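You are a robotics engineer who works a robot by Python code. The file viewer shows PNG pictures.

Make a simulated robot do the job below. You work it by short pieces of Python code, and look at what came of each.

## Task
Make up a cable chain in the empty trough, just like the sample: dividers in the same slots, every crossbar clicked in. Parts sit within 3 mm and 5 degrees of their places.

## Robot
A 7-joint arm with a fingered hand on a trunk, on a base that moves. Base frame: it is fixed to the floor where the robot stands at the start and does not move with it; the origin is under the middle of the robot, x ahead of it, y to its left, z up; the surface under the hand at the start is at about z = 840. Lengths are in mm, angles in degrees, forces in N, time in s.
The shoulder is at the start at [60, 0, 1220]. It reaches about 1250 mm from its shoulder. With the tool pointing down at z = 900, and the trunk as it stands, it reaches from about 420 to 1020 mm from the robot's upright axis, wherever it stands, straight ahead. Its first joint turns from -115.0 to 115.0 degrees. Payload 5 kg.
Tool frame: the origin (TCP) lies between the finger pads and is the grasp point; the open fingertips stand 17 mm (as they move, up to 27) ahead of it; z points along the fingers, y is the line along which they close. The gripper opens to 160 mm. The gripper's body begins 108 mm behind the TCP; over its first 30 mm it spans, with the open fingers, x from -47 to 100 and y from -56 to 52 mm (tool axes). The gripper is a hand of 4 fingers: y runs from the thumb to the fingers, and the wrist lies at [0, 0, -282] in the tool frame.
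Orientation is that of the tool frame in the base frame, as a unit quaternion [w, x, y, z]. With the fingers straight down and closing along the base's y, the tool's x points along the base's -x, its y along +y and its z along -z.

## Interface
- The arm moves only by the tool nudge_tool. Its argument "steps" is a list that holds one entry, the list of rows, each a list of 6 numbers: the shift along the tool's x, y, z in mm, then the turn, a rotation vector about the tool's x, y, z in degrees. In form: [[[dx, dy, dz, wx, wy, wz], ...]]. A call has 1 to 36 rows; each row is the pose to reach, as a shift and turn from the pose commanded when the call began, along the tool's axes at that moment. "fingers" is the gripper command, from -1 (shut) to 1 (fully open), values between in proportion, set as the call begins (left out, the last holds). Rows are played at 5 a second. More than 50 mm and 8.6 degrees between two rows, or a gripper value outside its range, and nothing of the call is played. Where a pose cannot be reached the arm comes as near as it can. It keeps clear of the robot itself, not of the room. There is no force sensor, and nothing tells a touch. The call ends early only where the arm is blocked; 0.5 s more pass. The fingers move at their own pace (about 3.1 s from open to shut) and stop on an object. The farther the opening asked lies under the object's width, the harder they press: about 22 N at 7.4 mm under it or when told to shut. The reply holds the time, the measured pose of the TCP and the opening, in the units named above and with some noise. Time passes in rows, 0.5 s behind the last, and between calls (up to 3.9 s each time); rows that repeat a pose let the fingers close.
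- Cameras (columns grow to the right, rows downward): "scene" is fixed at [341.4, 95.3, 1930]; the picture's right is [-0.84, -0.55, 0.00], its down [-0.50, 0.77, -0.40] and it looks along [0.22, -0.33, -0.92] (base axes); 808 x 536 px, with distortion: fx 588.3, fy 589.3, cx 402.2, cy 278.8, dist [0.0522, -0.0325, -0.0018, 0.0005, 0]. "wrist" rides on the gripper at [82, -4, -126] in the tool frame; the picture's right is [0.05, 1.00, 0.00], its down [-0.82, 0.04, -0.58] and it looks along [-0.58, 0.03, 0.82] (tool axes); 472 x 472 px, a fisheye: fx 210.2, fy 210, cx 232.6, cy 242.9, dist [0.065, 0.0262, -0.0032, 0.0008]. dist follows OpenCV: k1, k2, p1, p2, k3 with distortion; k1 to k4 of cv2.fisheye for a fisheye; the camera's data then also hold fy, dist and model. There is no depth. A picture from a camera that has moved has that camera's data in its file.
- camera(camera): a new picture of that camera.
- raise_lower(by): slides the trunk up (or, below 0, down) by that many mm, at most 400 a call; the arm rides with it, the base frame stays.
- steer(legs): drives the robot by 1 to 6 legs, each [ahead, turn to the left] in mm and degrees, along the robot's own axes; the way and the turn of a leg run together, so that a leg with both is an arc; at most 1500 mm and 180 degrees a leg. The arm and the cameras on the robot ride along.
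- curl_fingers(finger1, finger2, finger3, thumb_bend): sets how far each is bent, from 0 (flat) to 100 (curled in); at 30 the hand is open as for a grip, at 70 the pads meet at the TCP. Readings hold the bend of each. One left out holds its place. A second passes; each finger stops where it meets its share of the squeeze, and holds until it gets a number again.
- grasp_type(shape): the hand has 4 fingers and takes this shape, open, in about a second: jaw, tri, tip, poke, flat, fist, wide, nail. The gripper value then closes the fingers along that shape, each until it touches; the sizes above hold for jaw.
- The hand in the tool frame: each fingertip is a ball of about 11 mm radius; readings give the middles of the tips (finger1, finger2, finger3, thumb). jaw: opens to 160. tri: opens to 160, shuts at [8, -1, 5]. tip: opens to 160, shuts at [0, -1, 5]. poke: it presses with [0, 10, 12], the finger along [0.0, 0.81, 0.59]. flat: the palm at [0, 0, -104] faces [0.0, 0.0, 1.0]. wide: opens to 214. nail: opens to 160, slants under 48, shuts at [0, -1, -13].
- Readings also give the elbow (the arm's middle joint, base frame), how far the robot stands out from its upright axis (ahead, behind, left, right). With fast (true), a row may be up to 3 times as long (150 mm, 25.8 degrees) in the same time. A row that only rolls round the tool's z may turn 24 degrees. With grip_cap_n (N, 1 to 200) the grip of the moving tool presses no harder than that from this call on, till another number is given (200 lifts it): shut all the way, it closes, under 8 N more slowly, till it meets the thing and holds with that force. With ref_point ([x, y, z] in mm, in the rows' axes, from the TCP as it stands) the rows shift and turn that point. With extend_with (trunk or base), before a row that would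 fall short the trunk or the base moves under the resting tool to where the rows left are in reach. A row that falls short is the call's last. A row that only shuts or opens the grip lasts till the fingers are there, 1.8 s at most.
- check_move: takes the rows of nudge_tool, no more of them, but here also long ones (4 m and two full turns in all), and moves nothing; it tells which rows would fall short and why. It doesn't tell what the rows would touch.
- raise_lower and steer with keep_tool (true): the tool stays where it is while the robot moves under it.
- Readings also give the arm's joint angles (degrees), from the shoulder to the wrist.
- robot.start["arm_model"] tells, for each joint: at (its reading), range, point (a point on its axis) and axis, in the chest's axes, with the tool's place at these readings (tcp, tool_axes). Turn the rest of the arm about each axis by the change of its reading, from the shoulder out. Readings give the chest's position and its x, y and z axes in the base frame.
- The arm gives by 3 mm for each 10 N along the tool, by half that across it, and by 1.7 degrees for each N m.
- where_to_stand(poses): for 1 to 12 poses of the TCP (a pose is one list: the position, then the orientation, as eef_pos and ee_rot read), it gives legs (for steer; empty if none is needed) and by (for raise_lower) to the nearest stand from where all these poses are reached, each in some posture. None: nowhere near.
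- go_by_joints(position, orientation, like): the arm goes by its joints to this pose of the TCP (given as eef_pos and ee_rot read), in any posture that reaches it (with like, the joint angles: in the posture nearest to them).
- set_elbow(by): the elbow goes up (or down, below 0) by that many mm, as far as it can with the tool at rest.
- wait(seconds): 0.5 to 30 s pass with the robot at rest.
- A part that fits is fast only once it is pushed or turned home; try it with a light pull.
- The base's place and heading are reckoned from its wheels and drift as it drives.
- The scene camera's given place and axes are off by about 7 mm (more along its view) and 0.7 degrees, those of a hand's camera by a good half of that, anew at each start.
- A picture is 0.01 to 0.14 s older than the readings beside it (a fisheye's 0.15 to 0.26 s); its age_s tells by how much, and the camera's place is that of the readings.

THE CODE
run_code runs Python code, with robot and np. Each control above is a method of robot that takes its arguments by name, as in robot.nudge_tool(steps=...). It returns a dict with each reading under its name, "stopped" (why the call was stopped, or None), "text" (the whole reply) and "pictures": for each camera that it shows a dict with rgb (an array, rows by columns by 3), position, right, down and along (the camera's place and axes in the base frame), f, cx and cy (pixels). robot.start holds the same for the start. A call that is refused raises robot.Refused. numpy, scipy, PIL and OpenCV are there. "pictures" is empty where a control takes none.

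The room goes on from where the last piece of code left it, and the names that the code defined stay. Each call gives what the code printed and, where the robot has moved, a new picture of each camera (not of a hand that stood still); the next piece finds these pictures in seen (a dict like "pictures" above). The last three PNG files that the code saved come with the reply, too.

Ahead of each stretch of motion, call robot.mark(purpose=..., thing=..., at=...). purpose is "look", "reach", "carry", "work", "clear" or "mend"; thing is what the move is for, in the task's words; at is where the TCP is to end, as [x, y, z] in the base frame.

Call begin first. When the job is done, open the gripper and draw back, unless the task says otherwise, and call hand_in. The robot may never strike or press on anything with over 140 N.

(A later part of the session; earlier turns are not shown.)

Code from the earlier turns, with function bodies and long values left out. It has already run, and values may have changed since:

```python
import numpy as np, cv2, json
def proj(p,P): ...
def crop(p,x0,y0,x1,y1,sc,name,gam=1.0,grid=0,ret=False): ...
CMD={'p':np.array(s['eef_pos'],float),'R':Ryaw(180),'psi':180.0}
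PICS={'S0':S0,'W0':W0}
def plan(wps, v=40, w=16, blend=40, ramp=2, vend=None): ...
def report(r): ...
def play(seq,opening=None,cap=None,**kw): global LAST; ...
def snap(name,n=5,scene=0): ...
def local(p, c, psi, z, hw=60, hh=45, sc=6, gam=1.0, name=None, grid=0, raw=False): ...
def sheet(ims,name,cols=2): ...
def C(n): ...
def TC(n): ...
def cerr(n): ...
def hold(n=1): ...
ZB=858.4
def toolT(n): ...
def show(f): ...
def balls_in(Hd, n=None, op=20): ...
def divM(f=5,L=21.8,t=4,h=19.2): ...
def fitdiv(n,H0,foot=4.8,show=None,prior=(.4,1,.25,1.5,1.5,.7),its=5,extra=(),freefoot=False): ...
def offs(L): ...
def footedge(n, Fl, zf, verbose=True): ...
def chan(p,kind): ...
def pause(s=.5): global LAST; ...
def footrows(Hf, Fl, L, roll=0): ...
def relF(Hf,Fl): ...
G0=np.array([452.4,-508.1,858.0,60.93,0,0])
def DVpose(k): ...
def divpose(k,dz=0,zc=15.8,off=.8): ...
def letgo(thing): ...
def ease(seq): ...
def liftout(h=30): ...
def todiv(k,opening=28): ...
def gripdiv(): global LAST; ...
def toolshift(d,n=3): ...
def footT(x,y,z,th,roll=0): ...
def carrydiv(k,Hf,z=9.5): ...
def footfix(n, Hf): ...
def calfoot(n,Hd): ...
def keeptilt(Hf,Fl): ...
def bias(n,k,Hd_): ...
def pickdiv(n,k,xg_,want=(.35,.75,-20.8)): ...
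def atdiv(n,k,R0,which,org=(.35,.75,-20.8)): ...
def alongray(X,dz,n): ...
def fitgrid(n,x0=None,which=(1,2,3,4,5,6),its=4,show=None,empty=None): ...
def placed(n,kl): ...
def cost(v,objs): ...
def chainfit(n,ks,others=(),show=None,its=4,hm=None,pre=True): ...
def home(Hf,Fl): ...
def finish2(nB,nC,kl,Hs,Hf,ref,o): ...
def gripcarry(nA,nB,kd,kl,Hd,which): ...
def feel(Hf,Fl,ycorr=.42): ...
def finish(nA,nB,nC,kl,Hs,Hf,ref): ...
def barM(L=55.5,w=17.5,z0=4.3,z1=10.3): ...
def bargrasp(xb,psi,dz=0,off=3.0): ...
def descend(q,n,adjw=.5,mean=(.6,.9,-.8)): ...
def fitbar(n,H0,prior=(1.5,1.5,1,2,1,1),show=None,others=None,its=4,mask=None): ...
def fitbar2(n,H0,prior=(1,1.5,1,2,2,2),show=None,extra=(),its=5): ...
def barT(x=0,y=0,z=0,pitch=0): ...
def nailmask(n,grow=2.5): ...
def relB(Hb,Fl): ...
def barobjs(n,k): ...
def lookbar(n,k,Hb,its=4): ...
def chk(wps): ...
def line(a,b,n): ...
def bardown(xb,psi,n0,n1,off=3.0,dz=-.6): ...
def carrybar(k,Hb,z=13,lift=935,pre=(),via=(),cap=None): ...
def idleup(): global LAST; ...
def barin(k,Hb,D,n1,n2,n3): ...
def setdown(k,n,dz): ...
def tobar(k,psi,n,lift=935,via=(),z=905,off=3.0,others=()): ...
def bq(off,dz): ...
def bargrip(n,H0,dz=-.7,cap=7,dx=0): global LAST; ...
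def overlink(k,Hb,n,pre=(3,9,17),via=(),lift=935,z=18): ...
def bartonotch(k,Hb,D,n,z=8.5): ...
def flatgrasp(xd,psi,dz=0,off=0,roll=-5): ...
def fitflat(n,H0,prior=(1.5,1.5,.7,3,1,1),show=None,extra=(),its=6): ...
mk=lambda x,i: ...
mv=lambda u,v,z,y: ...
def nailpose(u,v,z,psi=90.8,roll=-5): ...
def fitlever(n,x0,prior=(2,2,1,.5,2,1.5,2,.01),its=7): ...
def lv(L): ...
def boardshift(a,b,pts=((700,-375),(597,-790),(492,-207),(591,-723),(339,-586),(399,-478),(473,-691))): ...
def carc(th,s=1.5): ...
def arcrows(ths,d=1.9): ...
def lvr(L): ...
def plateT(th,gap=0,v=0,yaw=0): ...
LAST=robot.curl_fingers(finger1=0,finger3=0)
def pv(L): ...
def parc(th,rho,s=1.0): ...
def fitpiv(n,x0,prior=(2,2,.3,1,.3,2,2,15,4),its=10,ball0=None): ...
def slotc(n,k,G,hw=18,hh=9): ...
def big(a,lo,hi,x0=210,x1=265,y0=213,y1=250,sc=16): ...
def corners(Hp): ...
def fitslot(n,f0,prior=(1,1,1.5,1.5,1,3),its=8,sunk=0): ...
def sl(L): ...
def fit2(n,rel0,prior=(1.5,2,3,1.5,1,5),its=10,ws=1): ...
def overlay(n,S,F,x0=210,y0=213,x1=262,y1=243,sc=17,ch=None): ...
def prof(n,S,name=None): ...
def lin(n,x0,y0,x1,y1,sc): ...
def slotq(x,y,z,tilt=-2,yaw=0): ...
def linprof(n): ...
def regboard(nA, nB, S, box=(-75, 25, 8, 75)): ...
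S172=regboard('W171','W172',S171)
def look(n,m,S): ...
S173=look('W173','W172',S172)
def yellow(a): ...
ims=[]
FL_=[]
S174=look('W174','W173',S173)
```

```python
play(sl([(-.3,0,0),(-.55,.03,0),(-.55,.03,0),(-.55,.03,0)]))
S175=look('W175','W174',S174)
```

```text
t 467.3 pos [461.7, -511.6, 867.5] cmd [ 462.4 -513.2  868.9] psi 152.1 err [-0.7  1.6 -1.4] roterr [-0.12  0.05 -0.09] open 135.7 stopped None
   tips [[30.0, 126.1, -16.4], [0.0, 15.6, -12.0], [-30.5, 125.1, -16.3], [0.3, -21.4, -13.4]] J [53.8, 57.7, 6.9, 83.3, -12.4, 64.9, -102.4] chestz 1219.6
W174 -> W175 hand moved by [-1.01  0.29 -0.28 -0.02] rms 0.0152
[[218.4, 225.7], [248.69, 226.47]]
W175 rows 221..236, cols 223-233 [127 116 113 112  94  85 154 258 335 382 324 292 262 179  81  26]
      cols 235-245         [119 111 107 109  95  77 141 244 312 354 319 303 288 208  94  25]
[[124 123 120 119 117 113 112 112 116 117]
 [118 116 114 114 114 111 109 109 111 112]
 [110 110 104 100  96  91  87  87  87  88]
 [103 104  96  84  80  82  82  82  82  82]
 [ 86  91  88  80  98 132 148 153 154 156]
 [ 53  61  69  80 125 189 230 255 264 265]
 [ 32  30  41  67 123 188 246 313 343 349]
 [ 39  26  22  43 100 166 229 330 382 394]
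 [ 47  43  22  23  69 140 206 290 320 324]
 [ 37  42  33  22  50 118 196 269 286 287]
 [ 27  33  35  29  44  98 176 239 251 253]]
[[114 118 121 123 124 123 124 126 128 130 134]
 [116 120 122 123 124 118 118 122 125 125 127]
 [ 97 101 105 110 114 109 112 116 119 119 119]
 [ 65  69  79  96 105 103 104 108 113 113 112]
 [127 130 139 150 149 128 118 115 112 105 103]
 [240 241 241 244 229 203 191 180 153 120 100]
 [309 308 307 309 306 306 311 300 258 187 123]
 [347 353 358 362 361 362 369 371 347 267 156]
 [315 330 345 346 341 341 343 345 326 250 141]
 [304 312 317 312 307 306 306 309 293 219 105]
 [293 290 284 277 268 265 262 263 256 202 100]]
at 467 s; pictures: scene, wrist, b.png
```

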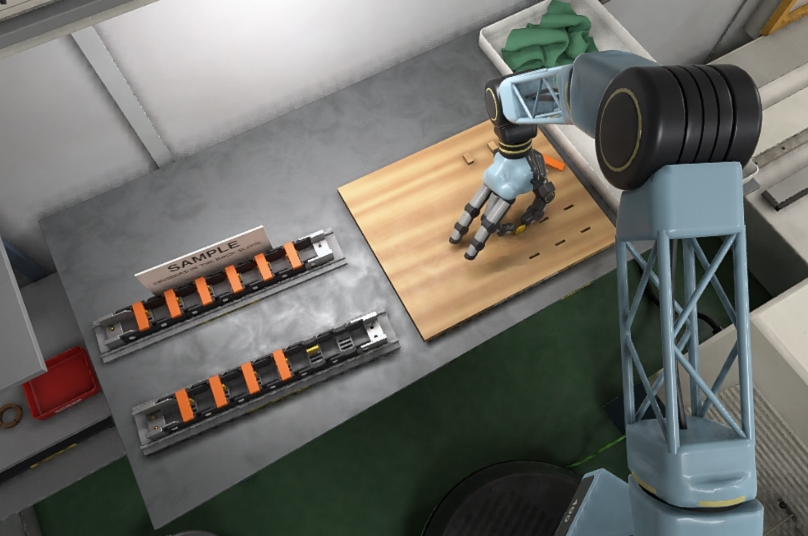

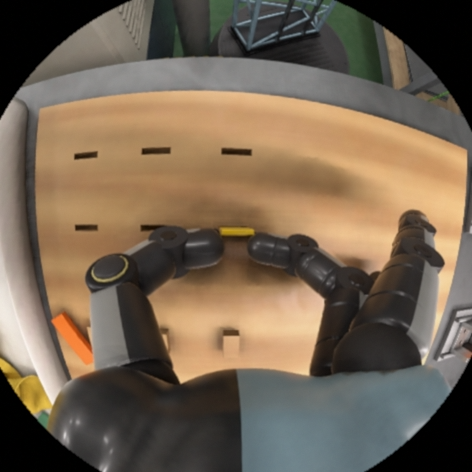

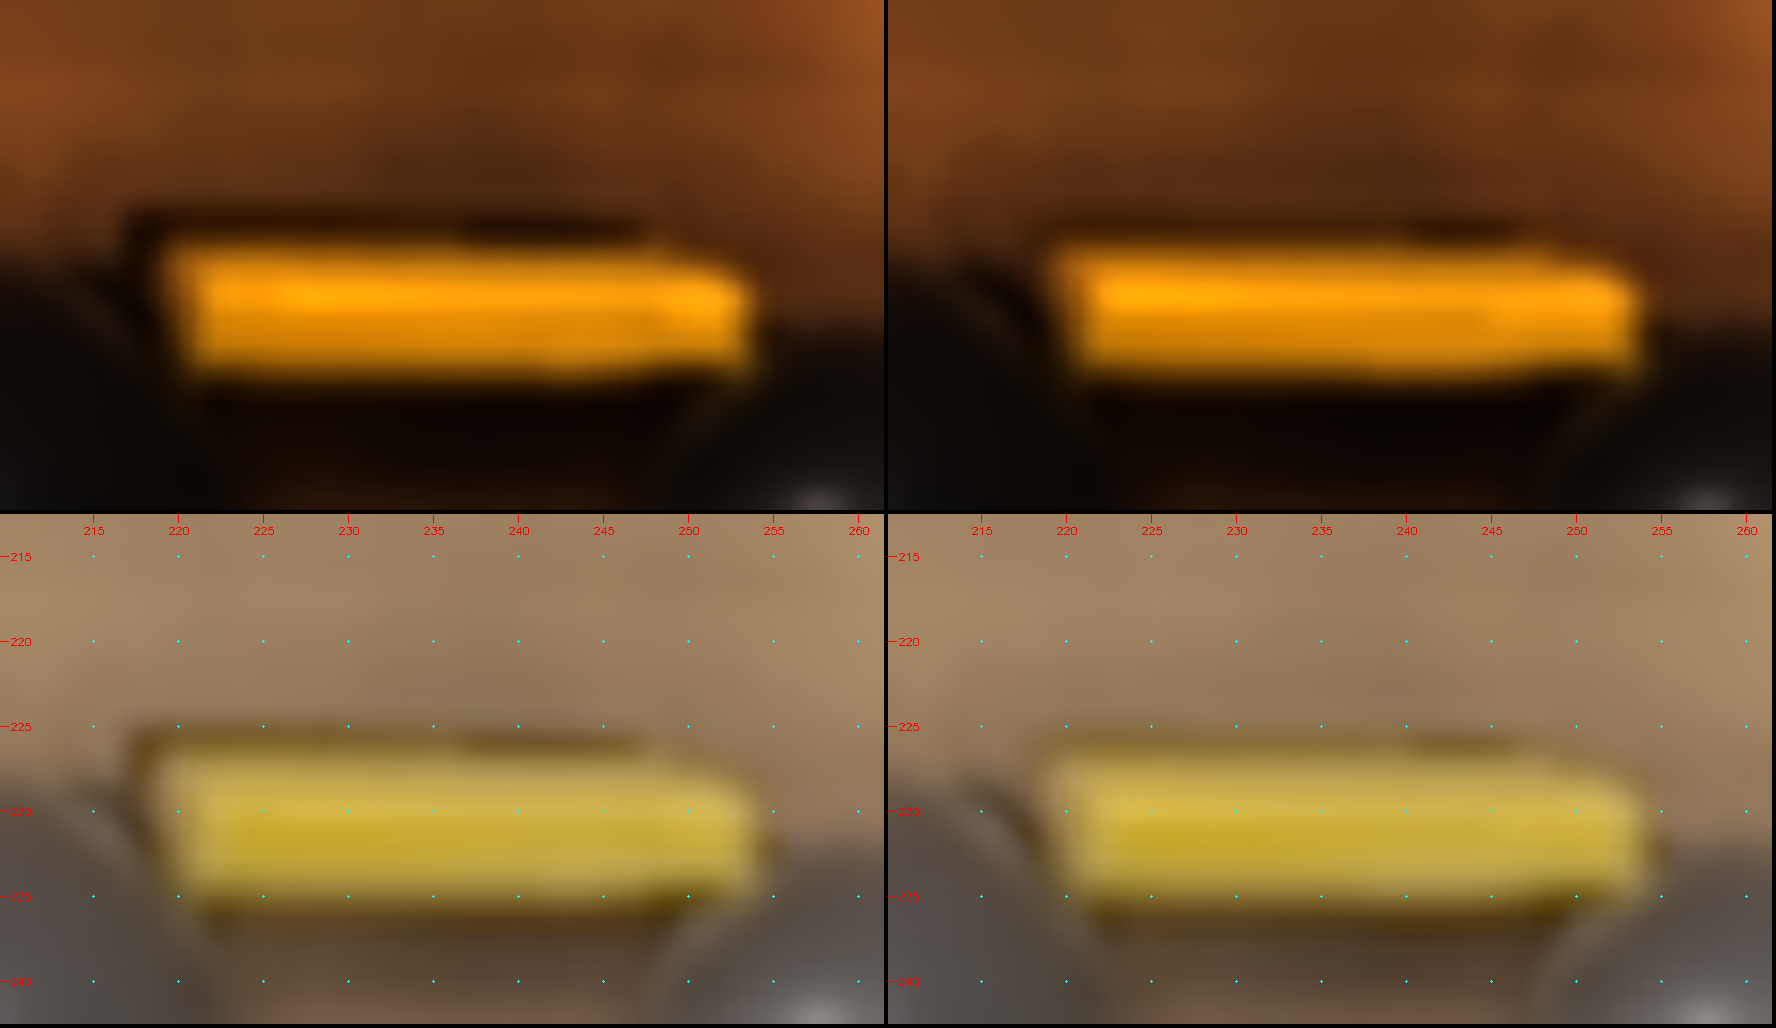

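```python
def trunk(by):
    global LAST
    r=robot.raise_lower(by=by); CMD['p']=CMD['p']+[0,0,by]; LAST=r; report(r); return r
r=trunk(-2); print(r['text'][:500])
S176=look('W176','W175',S175)
```

```text
t 468.1 pos [464.0, -512.7, 866.2] cmd [ 462.4 -513.2  866.9] psi 152.1 err [ 1.6  0.5 -0.7] roterr [-0.12  0.05 -0.09] open 135.7 stopped None
   tips [[30.0, 126.1, -16.4], [0.0, 15.6, -12.0], [-30.5, 125.1, -16.3], [0.3, -21.4, -13.4]] J [53.8, 57.9, 6.9, 83.2, -12.4, 64.9, -102.4] chestz 1219.6
time: 468.1
eef_pos: [464.0, -512.7, 866.2]
ee_rot: [-0.204, 0.241, 0.945, 0.083]
opening: 135.7
shape: fingers
bend: [0.0, 72.0, 1.0, 56.0]
fingertips: [[30.0, 126.1, -16.4], [0.0, 15.6, -12.0], [-30.5, 125.1, -16.3], [0.3, -21.4, -13.4]]
joint angles: [53.8, 57.9, 6.9, 83.2, -12.4, 64.9, -102.4]
elbow: [327.5, -355.9, 1450.9]
trunk travel left (down, up): [-573.0, 417.0]
robot x, y, heading: [1.7, 3.6, 0.0]
stands out: [630.0, 310.0, 350.0, 652.0]
chest position: [0.1, -0.3, 1219.6]
chest axes
W175 -> W176 hand moved by [-0.16 -0.23 -2.23  0.03] rms 0.0145
[[218.62, 225.67], [249.33, 226.46]]
W176 rows 221..236, cols 223-233 [111 102  98  96  78  73 138 234 314 365 311 280 251 168  71  18]
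      cols 235-245         [106  98  95  96  83  63 119 215 287 337 305 290 276 199  86  19]
[[108 105 100  97  96  95  94  95  96  98]
 [103 101  96  91  90  91  89  89  91  92]
 [ 97  94  88  79  76  72  68  68  71  72]
 [ 91  89  79  71  78  79  68  66  69  72]
 [ 77  77  67  65  93 121 123 130 136 141]
 [ 50  52  51  58 103 158 189 224 239 245]
 [ 31  28  32  50 101 160 212 286 323 332]
 [ 35  24  20  37  89 151 213 313 367 380]
 [ 41  37  19  21  63 130 196 278 310 312]
 [ 31  36  28  20  45 111 185 258 276 277]
 [ 24  28  31  25  40  91 166 227 239 242]]
[[ 98 100 102 104 104 103 100 100 102 103 105]
 [100 103 105 105 107 104  97  94  96  97  98]
 [ 84  86  87  91  98  98  90  88  90  91  91]
 [ 56  56  59  68  85  86  82  82  83  87  87]
 [109 107 109 116 125 107  93  87  83  81  80]
 [210 211 209 206 199 182 168 150 124  95  78]
 [281 281 279 274 276 289 291 276 231 163  99]
 [330 335 339 339 342 350 352 352 327 245 130]
 [303 315 329 330 326 325 329 331 310 234 120]
 [289 296 301 299 294 291 291 295 280 205  96]
 [279 277 271 266 257 252 249 250 245 194  95]]
at 468 s; pictures: scene, wrist, b.png
```

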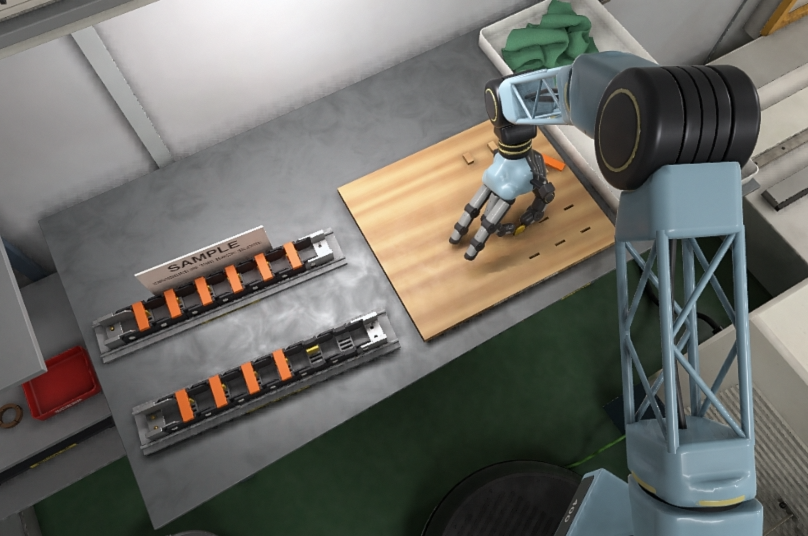

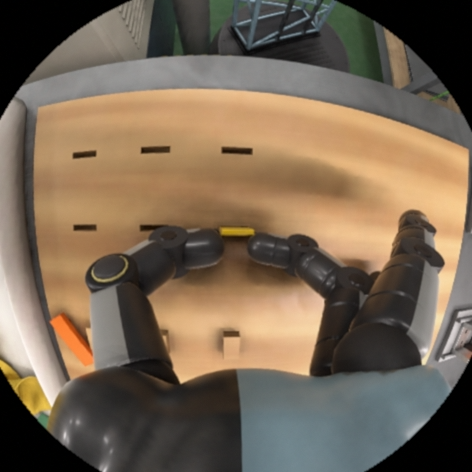

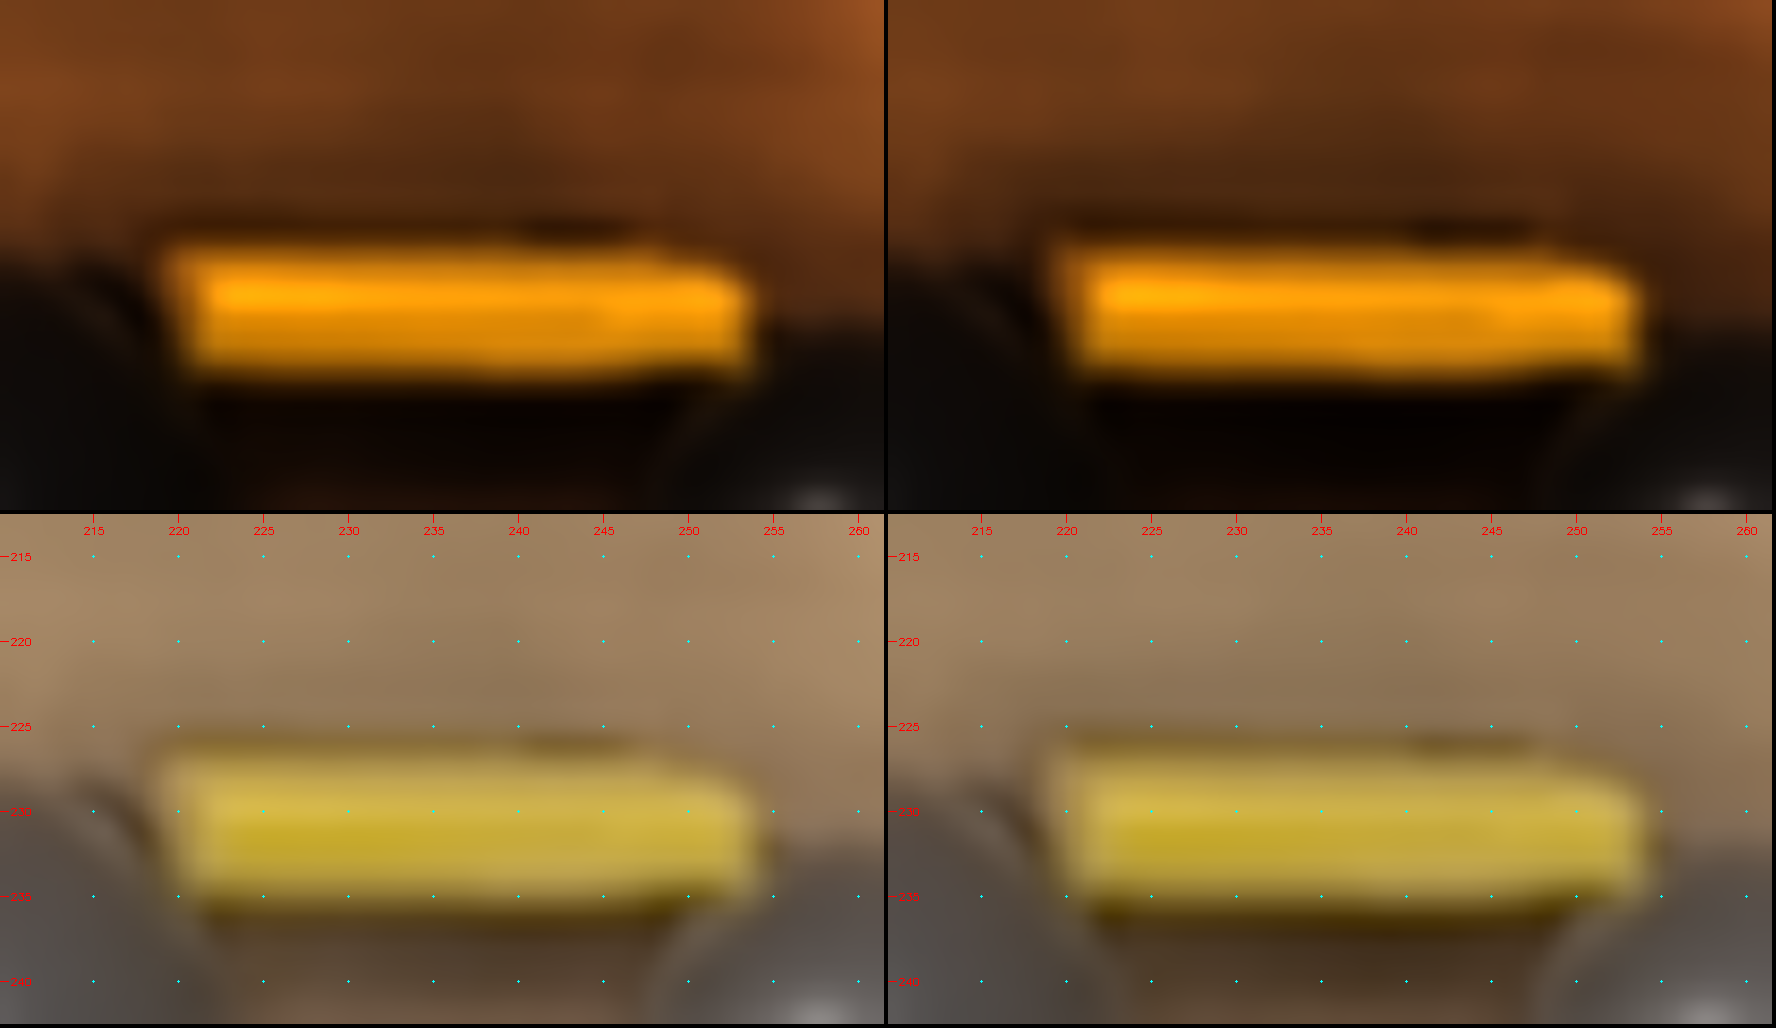

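```python
robot.mark(purpose='clear',thing='divider',at=[455,-510,905])
play(sl([(0,0,-.8)]))
play(hold(2),opening=28,cap=200)
snap('W177',10,scene=8)
sheet([crop(C('W177'),190,200,290,262,9,None,gam=.7,ret=True,grid=10),crop(C('SW177'),505,212,537,242,20,None,gam=.7,ret=True,grid=5)],'b.png',2)
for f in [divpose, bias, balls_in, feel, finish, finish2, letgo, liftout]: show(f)
```

```text
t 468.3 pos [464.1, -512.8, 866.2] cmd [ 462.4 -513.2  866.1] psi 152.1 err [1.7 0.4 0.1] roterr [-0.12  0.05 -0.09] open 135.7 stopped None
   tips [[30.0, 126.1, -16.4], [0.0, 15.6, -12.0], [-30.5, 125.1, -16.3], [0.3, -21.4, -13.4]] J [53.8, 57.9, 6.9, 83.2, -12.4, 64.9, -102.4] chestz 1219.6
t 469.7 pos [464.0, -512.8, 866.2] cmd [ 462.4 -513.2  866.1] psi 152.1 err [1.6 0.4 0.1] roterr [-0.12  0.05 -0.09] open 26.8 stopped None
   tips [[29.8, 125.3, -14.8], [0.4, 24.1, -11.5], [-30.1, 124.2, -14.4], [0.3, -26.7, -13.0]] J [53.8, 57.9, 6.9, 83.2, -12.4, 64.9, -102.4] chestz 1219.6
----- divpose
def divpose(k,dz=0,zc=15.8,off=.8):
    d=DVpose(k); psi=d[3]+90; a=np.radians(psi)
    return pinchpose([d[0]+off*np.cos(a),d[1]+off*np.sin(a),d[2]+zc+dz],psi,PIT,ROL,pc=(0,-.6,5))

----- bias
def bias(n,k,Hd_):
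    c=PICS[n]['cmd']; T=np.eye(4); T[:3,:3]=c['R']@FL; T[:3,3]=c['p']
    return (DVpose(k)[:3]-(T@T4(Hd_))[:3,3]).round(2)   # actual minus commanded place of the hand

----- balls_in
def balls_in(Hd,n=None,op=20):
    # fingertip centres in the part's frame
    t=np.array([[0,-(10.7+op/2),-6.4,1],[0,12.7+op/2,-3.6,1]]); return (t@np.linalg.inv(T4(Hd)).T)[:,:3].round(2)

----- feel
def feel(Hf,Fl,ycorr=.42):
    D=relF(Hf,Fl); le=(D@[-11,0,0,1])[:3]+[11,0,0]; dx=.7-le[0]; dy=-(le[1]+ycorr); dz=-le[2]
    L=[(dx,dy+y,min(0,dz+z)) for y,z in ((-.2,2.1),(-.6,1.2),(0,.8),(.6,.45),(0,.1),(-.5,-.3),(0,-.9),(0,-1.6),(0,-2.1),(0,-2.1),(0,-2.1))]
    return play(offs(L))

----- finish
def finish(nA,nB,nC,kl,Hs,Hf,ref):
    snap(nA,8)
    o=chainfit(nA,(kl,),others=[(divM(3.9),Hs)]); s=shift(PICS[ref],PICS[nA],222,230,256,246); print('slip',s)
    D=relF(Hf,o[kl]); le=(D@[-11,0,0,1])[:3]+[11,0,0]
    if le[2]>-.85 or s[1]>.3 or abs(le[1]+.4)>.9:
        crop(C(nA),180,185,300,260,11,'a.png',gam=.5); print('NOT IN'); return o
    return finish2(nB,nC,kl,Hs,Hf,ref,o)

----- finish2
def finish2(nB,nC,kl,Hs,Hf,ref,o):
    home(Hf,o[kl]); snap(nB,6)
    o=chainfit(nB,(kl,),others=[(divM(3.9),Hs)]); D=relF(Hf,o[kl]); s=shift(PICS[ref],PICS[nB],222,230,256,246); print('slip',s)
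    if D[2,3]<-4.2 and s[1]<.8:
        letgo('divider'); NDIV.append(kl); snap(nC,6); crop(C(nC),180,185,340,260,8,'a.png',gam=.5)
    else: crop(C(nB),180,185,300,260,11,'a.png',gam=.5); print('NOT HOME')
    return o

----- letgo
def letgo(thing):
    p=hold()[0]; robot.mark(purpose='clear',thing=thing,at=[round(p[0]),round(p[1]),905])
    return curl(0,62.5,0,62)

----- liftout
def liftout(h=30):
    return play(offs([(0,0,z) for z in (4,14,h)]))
at 470 s; pictures: scene, wrist, b.png
```

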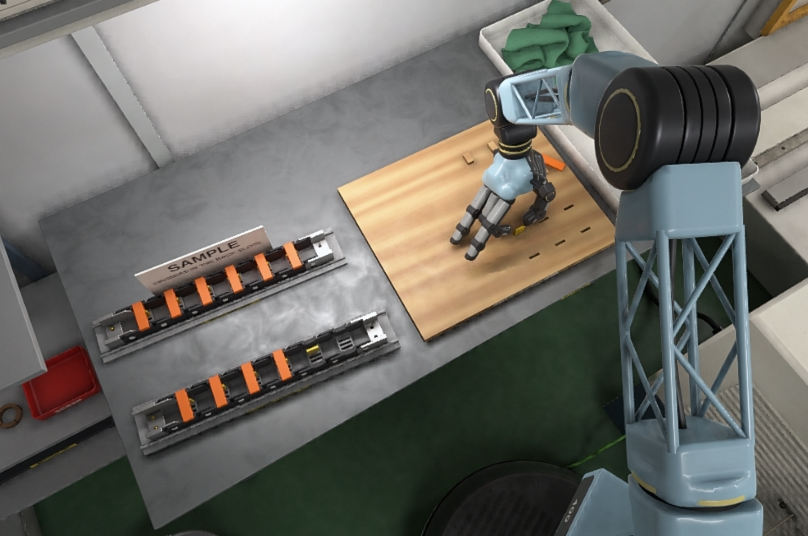

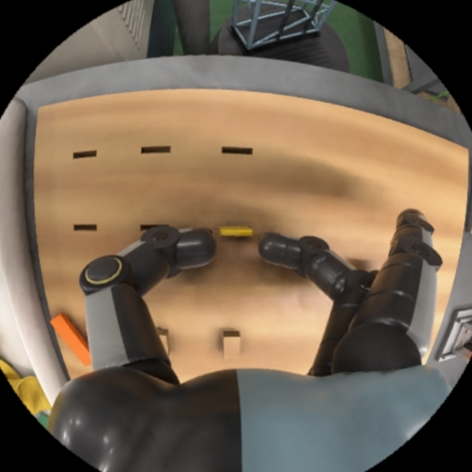

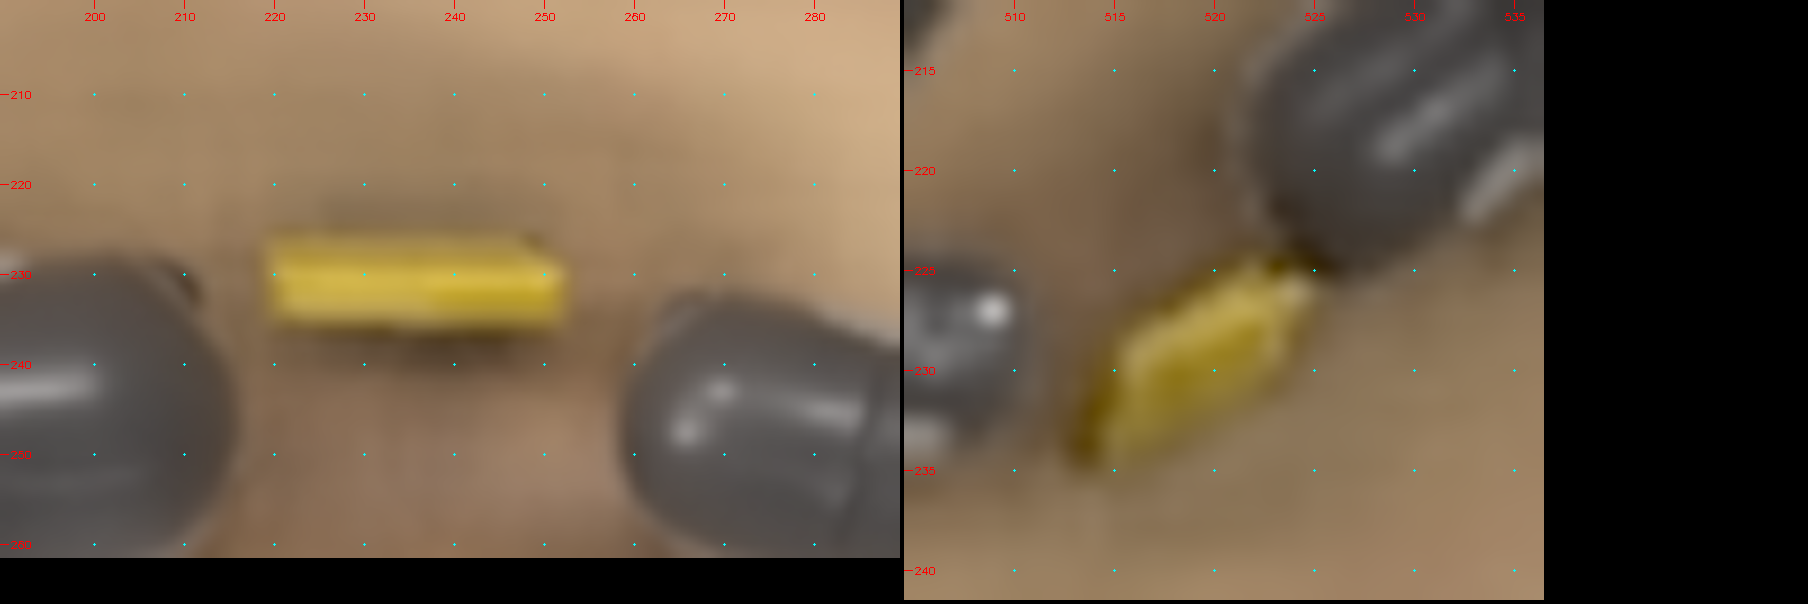

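```python
G0old=G0.copy(); G0=np.array([457.9,-511.7,858.,61.48,0,0]); EMPTY=[1,3,4,5,6]
q=divpose(2,21); q[:3]-=np.array([.3,.8,-.3]); b=q.copy(); b[2]=915
p0=hold()[0]; a=p0+[0,0,26,0,-6,0]
play(plan([a,b],v=25,blend=[12],ramp=2))
LAST=robot.grasp_type(shape='tip'); report(LAST)
robot.mark(purpose='reach',thing='divider',at=[round(float(g)) for g in divpose(2)[:3]])
play([b+(q-b)*s for s in (.03,.08,.15,.25,.35,.45,.55,.65,.75,.85,.93,.98,1,1,1)],opening=28,cap=200)
snap('W178',8); cerr('W178')
sh=[]; xg=fitgrid('W178',which=(2,),show=sh); sheet(sh,'a.png',1)
```

```text
t 471.4 pos [456.8, -510.2, 914.8] cmd [ 456.7 -511.8  915. ] psi 151.5 err [ 0.1  1.6 -0.2] roterr [ 0.   -0.18 -0.07] open 27.3 stopped None
   tips [[29.8, 125.3, -14.8], [0.4, 24.1, -11.5], [-30.1, 124.2, -14.4], [0.3, -26.7, -13.0]] J [65.9, 42.3, 14.6, 107.5, -8.0, 29.7, -109.9] chestz 1219.6
t 472.3 pos [457.0, -510.6, 914.3] cmd [ 456.7 -511.8  915. ] psi 151.5 err [ 0.3  1.2 -0.7] roterr [-0.11 -0.15 -0.07] open 157.7 stopped None
   tips [[29.8, 125.3, -14.8], [-0.1, 86.2, 6.4], [-30.1, 124.2, -14.4], [0.7, -89.5, 5.1]] J [66.1, 42.4, 14.7, 107.4, -7.9, 29.8, -110.0] chestz 1219.6
t 477.9 pos [456.9, -511.0, 900.2] cmd [ 456.7 -511.8  900.1] psi 151.5 err [0.2 0.8 0.1] roterr [-0.11 -0.15 -0.07] open 27.7 stopped None
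   tips [[29.8, 125.3, -14.8], [0.5, 23.6, 6.4], [-29.6, 123.1, -13.5], [0.3, -27.4, 4.2]] J [65.9, 43.7, 14.4, 107.2, -8.3, 28.6, -109.9] chestz 1219.6
W178 est-cmd [ 0.25  1.58 -0.42] cam [ 0.3  2.4 -0.9] read [0.2 0.8 0.1] rot(world) [ 0.   -0.17 -0.03]
W178 grid in tool [  1.62   4.06 -41.57 -90.03   4.48   4.32] [0.05 0.05 0.14 0.03 0.09 0.11] [6.79] world [ 457.83 -511.5   857.93   61.43   -0.11    0.18]
at 478 s; pictures: scene, wrist, a.png
```

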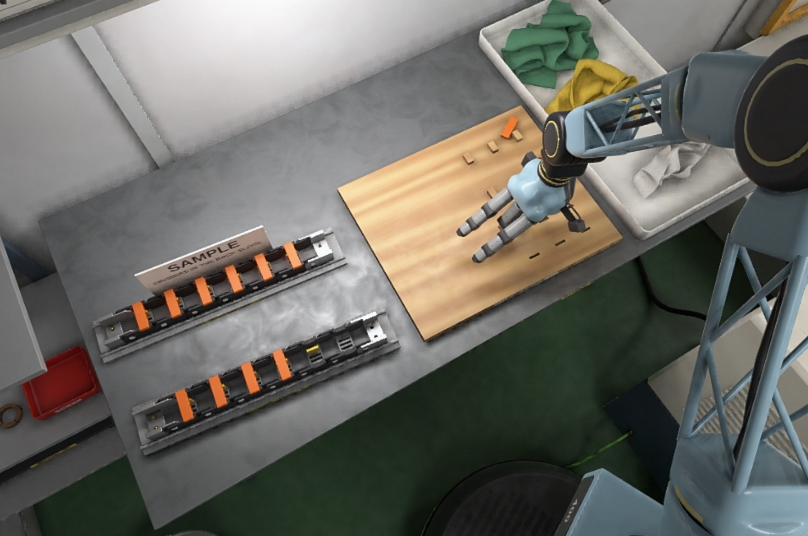

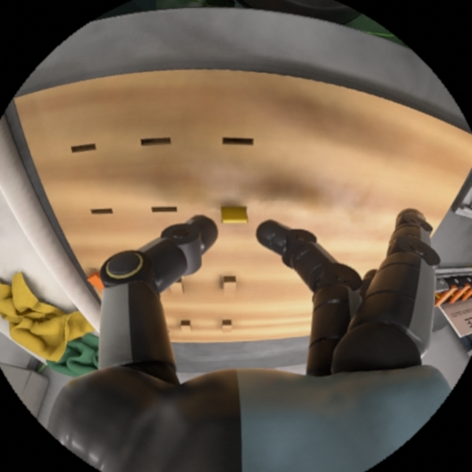

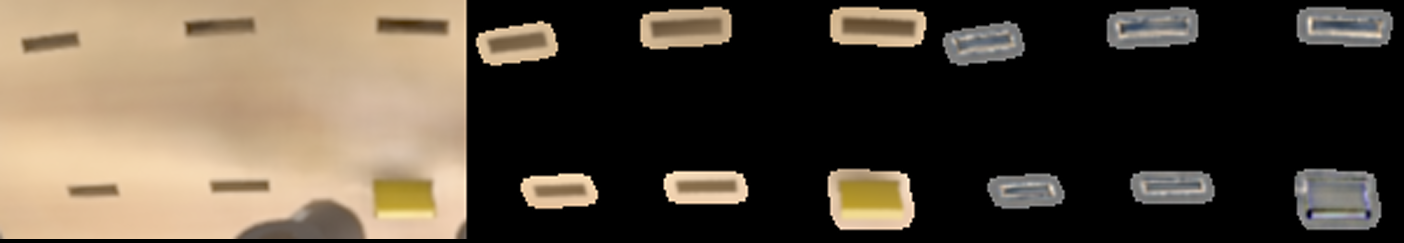

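```python
pickdiv('W178',2,xg)
Hd=atdiv('W179',2,xg,(2,))
def topedge(n):
    im=(np.clip(PICS[n]['rgb'],0,255)/255)**2.2; Y=im@[.299,.587,.114]; pr=Y[:,229:246].mean(1); i=232+np.argmax(pr[232:256]); hi=pr[i]
    def cross(d,lo):
        j=i
        while pr[j]>(hi+lo)/2: j+=d
        return j-d*((hi+lo)/2-pr[j])/(pr[j-d]-pr[j])
    a=cross(-1,pr[i-6]); row=Y[i-1:i+2].mean(0); B_=im[...,2][i-1:i+2].mean(0)
    return round(a,2),round(cross(1,pr[i+6]),2)
ims=[]
for n in ('W48','W65','W74','W81','W89','W96','W179'):
    im=crop(C(n),200,218,275,262,8,None,gam=.7,ret=True,grid=10); cv2.putText(im,n,(250,35),0,.6,(255,0,0),2); ims.append(im); print(n,topedge(n))
sheet(ims,'a.png',3)
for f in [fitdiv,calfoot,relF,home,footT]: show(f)
```

```text
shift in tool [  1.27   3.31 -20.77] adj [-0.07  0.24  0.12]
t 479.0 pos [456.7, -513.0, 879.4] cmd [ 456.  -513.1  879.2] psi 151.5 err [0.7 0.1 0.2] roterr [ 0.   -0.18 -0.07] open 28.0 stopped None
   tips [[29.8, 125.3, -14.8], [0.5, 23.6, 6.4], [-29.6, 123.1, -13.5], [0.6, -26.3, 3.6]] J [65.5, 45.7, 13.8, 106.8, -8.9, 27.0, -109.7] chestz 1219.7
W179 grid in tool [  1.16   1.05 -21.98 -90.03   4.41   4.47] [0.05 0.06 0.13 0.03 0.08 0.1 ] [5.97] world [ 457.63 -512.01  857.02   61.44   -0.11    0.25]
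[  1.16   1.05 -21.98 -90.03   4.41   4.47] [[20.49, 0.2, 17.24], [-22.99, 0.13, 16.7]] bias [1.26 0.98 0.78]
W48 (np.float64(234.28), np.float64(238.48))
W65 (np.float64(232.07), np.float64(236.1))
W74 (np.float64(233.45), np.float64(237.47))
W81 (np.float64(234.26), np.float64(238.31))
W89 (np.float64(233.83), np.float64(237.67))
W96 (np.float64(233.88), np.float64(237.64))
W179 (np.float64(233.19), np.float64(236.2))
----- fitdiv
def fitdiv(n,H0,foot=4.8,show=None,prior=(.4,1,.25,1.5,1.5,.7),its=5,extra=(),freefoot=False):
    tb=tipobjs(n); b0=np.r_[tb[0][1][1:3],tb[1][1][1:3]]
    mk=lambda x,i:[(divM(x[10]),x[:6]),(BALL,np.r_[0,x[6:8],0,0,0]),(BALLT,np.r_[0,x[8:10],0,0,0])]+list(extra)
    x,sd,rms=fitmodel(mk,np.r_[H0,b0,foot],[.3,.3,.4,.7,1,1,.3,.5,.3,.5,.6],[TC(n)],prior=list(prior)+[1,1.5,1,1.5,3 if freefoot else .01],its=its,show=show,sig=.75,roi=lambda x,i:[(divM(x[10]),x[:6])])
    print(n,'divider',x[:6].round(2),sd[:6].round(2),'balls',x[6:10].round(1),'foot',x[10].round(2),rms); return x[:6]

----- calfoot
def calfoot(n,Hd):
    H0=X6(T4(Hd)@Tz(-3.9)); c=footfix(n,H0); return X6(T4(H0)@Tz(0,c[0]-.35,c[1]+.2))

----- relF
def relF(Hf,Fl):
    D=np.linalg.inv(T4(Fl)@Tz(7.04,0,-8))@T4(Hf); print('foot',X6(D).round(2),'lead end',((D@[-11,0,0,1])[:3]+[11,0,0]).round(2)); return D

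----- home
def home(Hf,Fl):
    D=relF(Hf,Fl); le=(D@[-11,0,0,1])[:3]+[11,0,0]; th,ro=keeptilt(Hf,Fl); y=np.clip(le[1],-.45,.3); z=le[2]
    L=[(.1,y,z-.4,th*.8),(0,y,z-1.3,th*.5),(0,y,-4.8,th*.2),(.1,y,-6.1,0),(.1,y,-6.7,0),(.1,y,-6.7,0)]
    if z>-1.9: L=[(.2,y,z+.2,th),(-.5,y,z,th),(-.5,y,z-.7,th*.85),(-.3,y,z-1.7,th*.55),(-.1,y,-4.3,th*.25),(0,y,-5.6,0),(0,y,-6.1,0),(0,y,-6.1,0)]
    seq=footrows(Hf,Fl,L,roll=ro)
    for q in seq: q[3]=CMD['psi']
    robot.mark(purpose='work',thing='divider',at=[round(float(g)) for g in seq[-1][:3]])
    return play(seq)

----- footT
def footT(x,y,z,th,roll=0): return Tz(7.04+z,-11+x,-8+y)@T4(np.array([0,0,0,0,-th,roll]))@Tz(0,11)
at 479 s; pictures: scene, wrist, a.png
```

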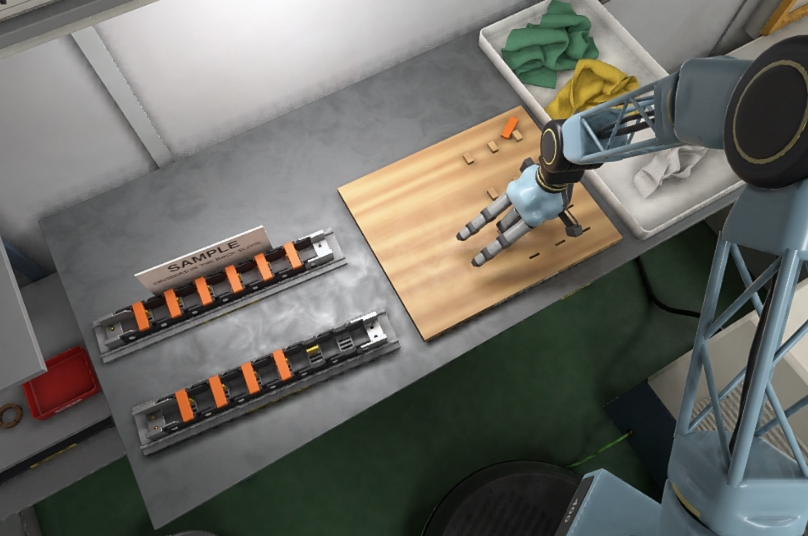

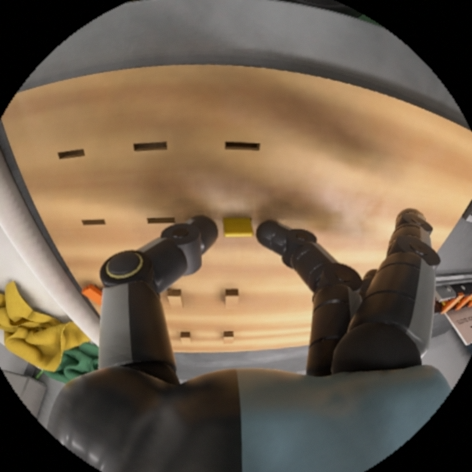

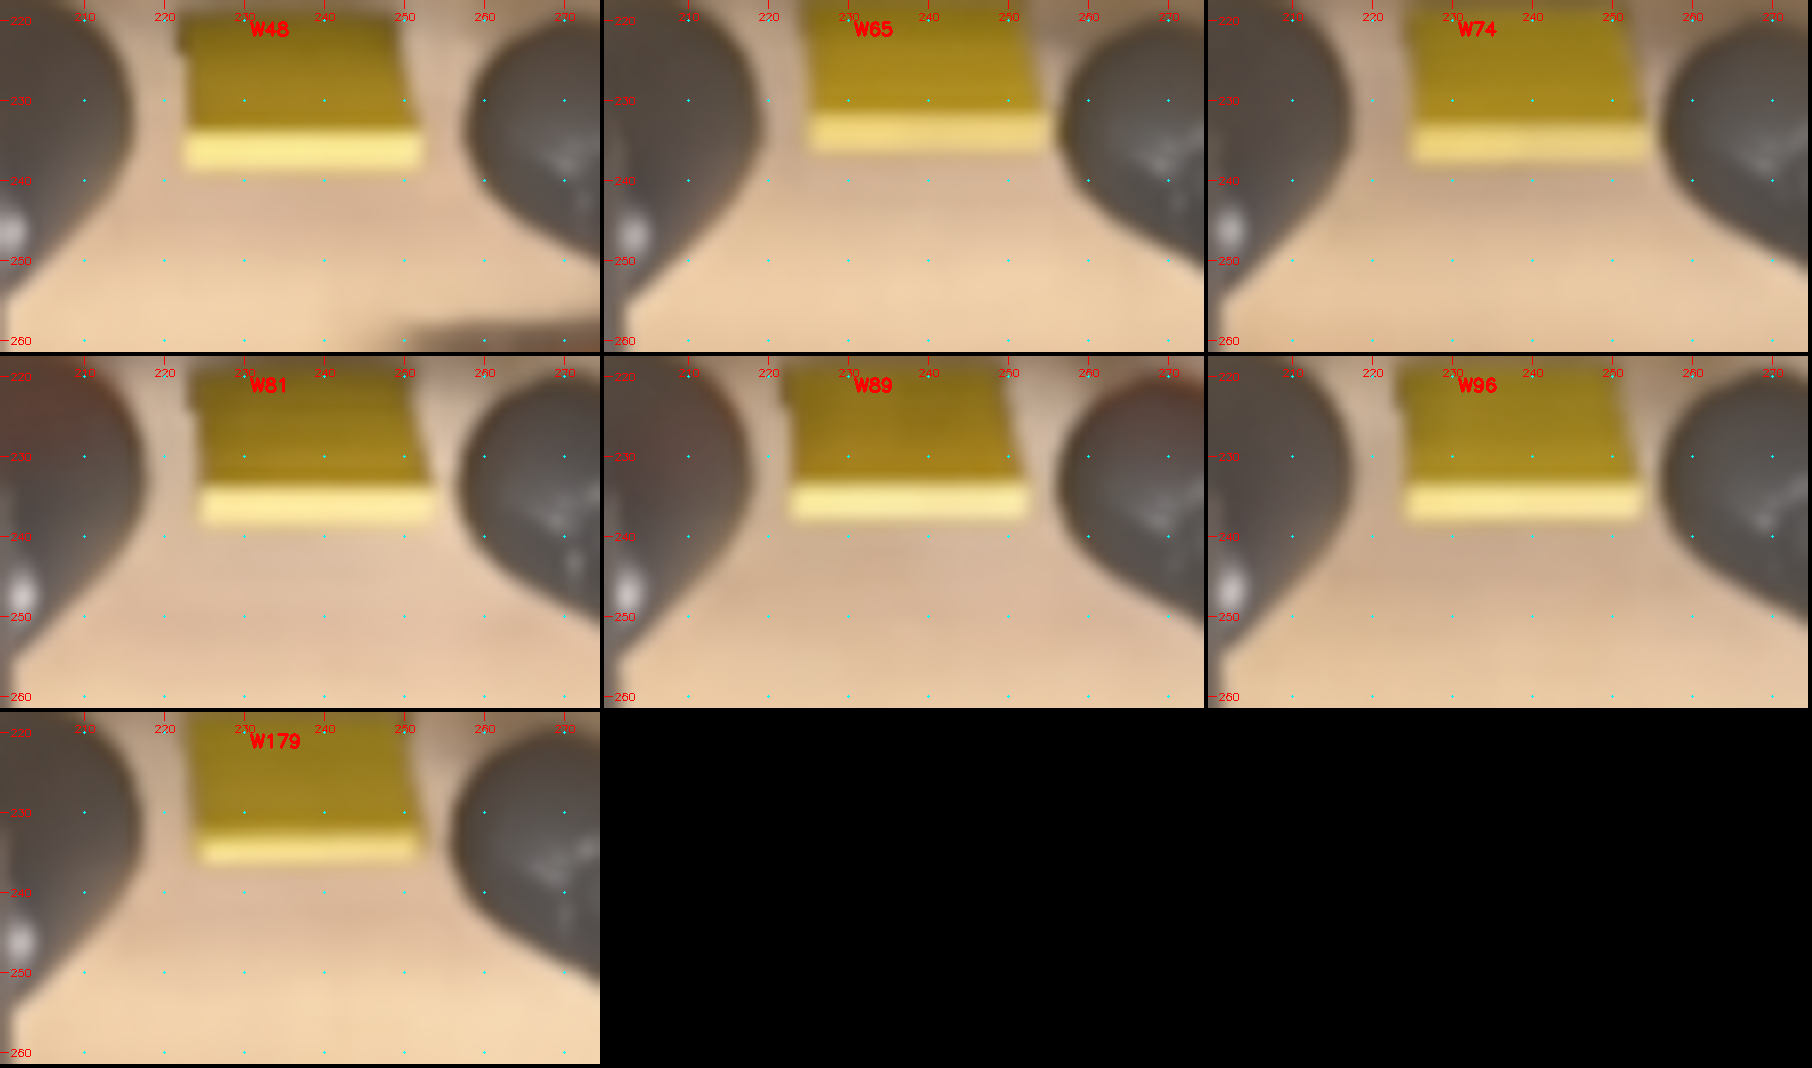

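```python
snap('W179',30)
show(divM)
print([(k,PICS[k]['cmd']['p'].round(0).tolist()) for k in ['W%d'%i for i in range(49,98)] if k in PICS and 'cmd' in PICS[k]])
ims=[]
for n in ('W179','W89','W96','W74'):
    im=crop(C(n),216,212,262,243,19,None,gam=.9,ret=True); cv2.putText(im,n,(20,35),0,.6,(255,0,0),2); ims.append(im)
sheet(ims,'a.png',2)
```

```text
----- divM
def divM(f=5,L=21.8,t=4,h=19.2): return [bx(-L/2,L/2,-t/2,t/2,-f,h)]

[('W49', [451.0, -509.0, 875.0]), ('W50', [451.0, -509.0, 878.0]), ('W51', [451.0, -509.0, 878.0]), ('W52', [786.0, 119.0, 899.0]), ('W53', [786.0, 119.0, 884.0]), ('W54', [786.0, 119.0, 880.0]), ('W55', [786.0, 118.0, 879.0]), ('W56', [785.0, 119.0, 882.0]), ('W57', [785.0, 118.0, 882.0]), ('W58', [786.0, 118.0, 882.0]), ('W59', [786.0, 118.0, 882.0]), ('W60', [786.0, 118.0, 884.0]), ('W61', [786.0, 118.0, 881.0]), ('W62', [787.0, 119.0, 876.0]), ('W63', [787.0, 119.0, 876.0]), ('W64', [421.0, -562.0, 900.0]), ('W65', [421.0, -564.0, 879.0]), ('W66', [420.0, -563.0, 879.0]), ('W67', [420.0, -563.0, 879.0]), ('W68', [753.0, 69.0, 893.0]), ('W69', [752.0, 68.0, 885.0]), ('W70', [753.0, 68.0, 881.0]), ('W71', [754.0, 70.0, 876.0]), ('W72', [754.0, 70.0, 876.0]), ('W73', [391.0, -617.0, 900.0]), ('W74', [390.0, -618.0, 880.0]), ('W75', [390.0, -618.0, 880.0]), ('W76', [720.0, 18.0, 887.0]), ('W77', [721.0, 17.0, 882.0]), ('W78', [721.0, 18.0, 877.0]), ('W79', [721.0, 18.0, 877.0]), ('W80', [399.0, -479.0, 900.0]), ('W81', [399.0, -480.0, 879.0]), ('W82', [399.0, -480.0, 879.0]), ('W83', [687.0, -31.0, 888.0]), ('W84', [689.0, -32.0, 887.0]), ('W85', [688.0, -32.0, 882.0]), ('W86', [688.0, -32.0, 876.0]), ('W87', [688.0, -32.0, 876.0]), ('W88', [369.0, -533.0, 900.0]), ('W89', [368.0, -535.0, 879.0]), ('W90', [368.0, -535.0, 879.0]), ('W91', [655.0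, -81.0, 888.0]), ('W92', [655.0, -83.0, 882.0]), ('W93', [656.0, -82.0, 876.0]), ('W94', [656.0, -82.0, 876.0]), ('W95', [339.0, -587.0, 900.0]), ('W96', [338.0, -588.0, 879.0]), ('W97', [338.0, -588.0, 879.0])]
at 479 s; pictures: a.png
```

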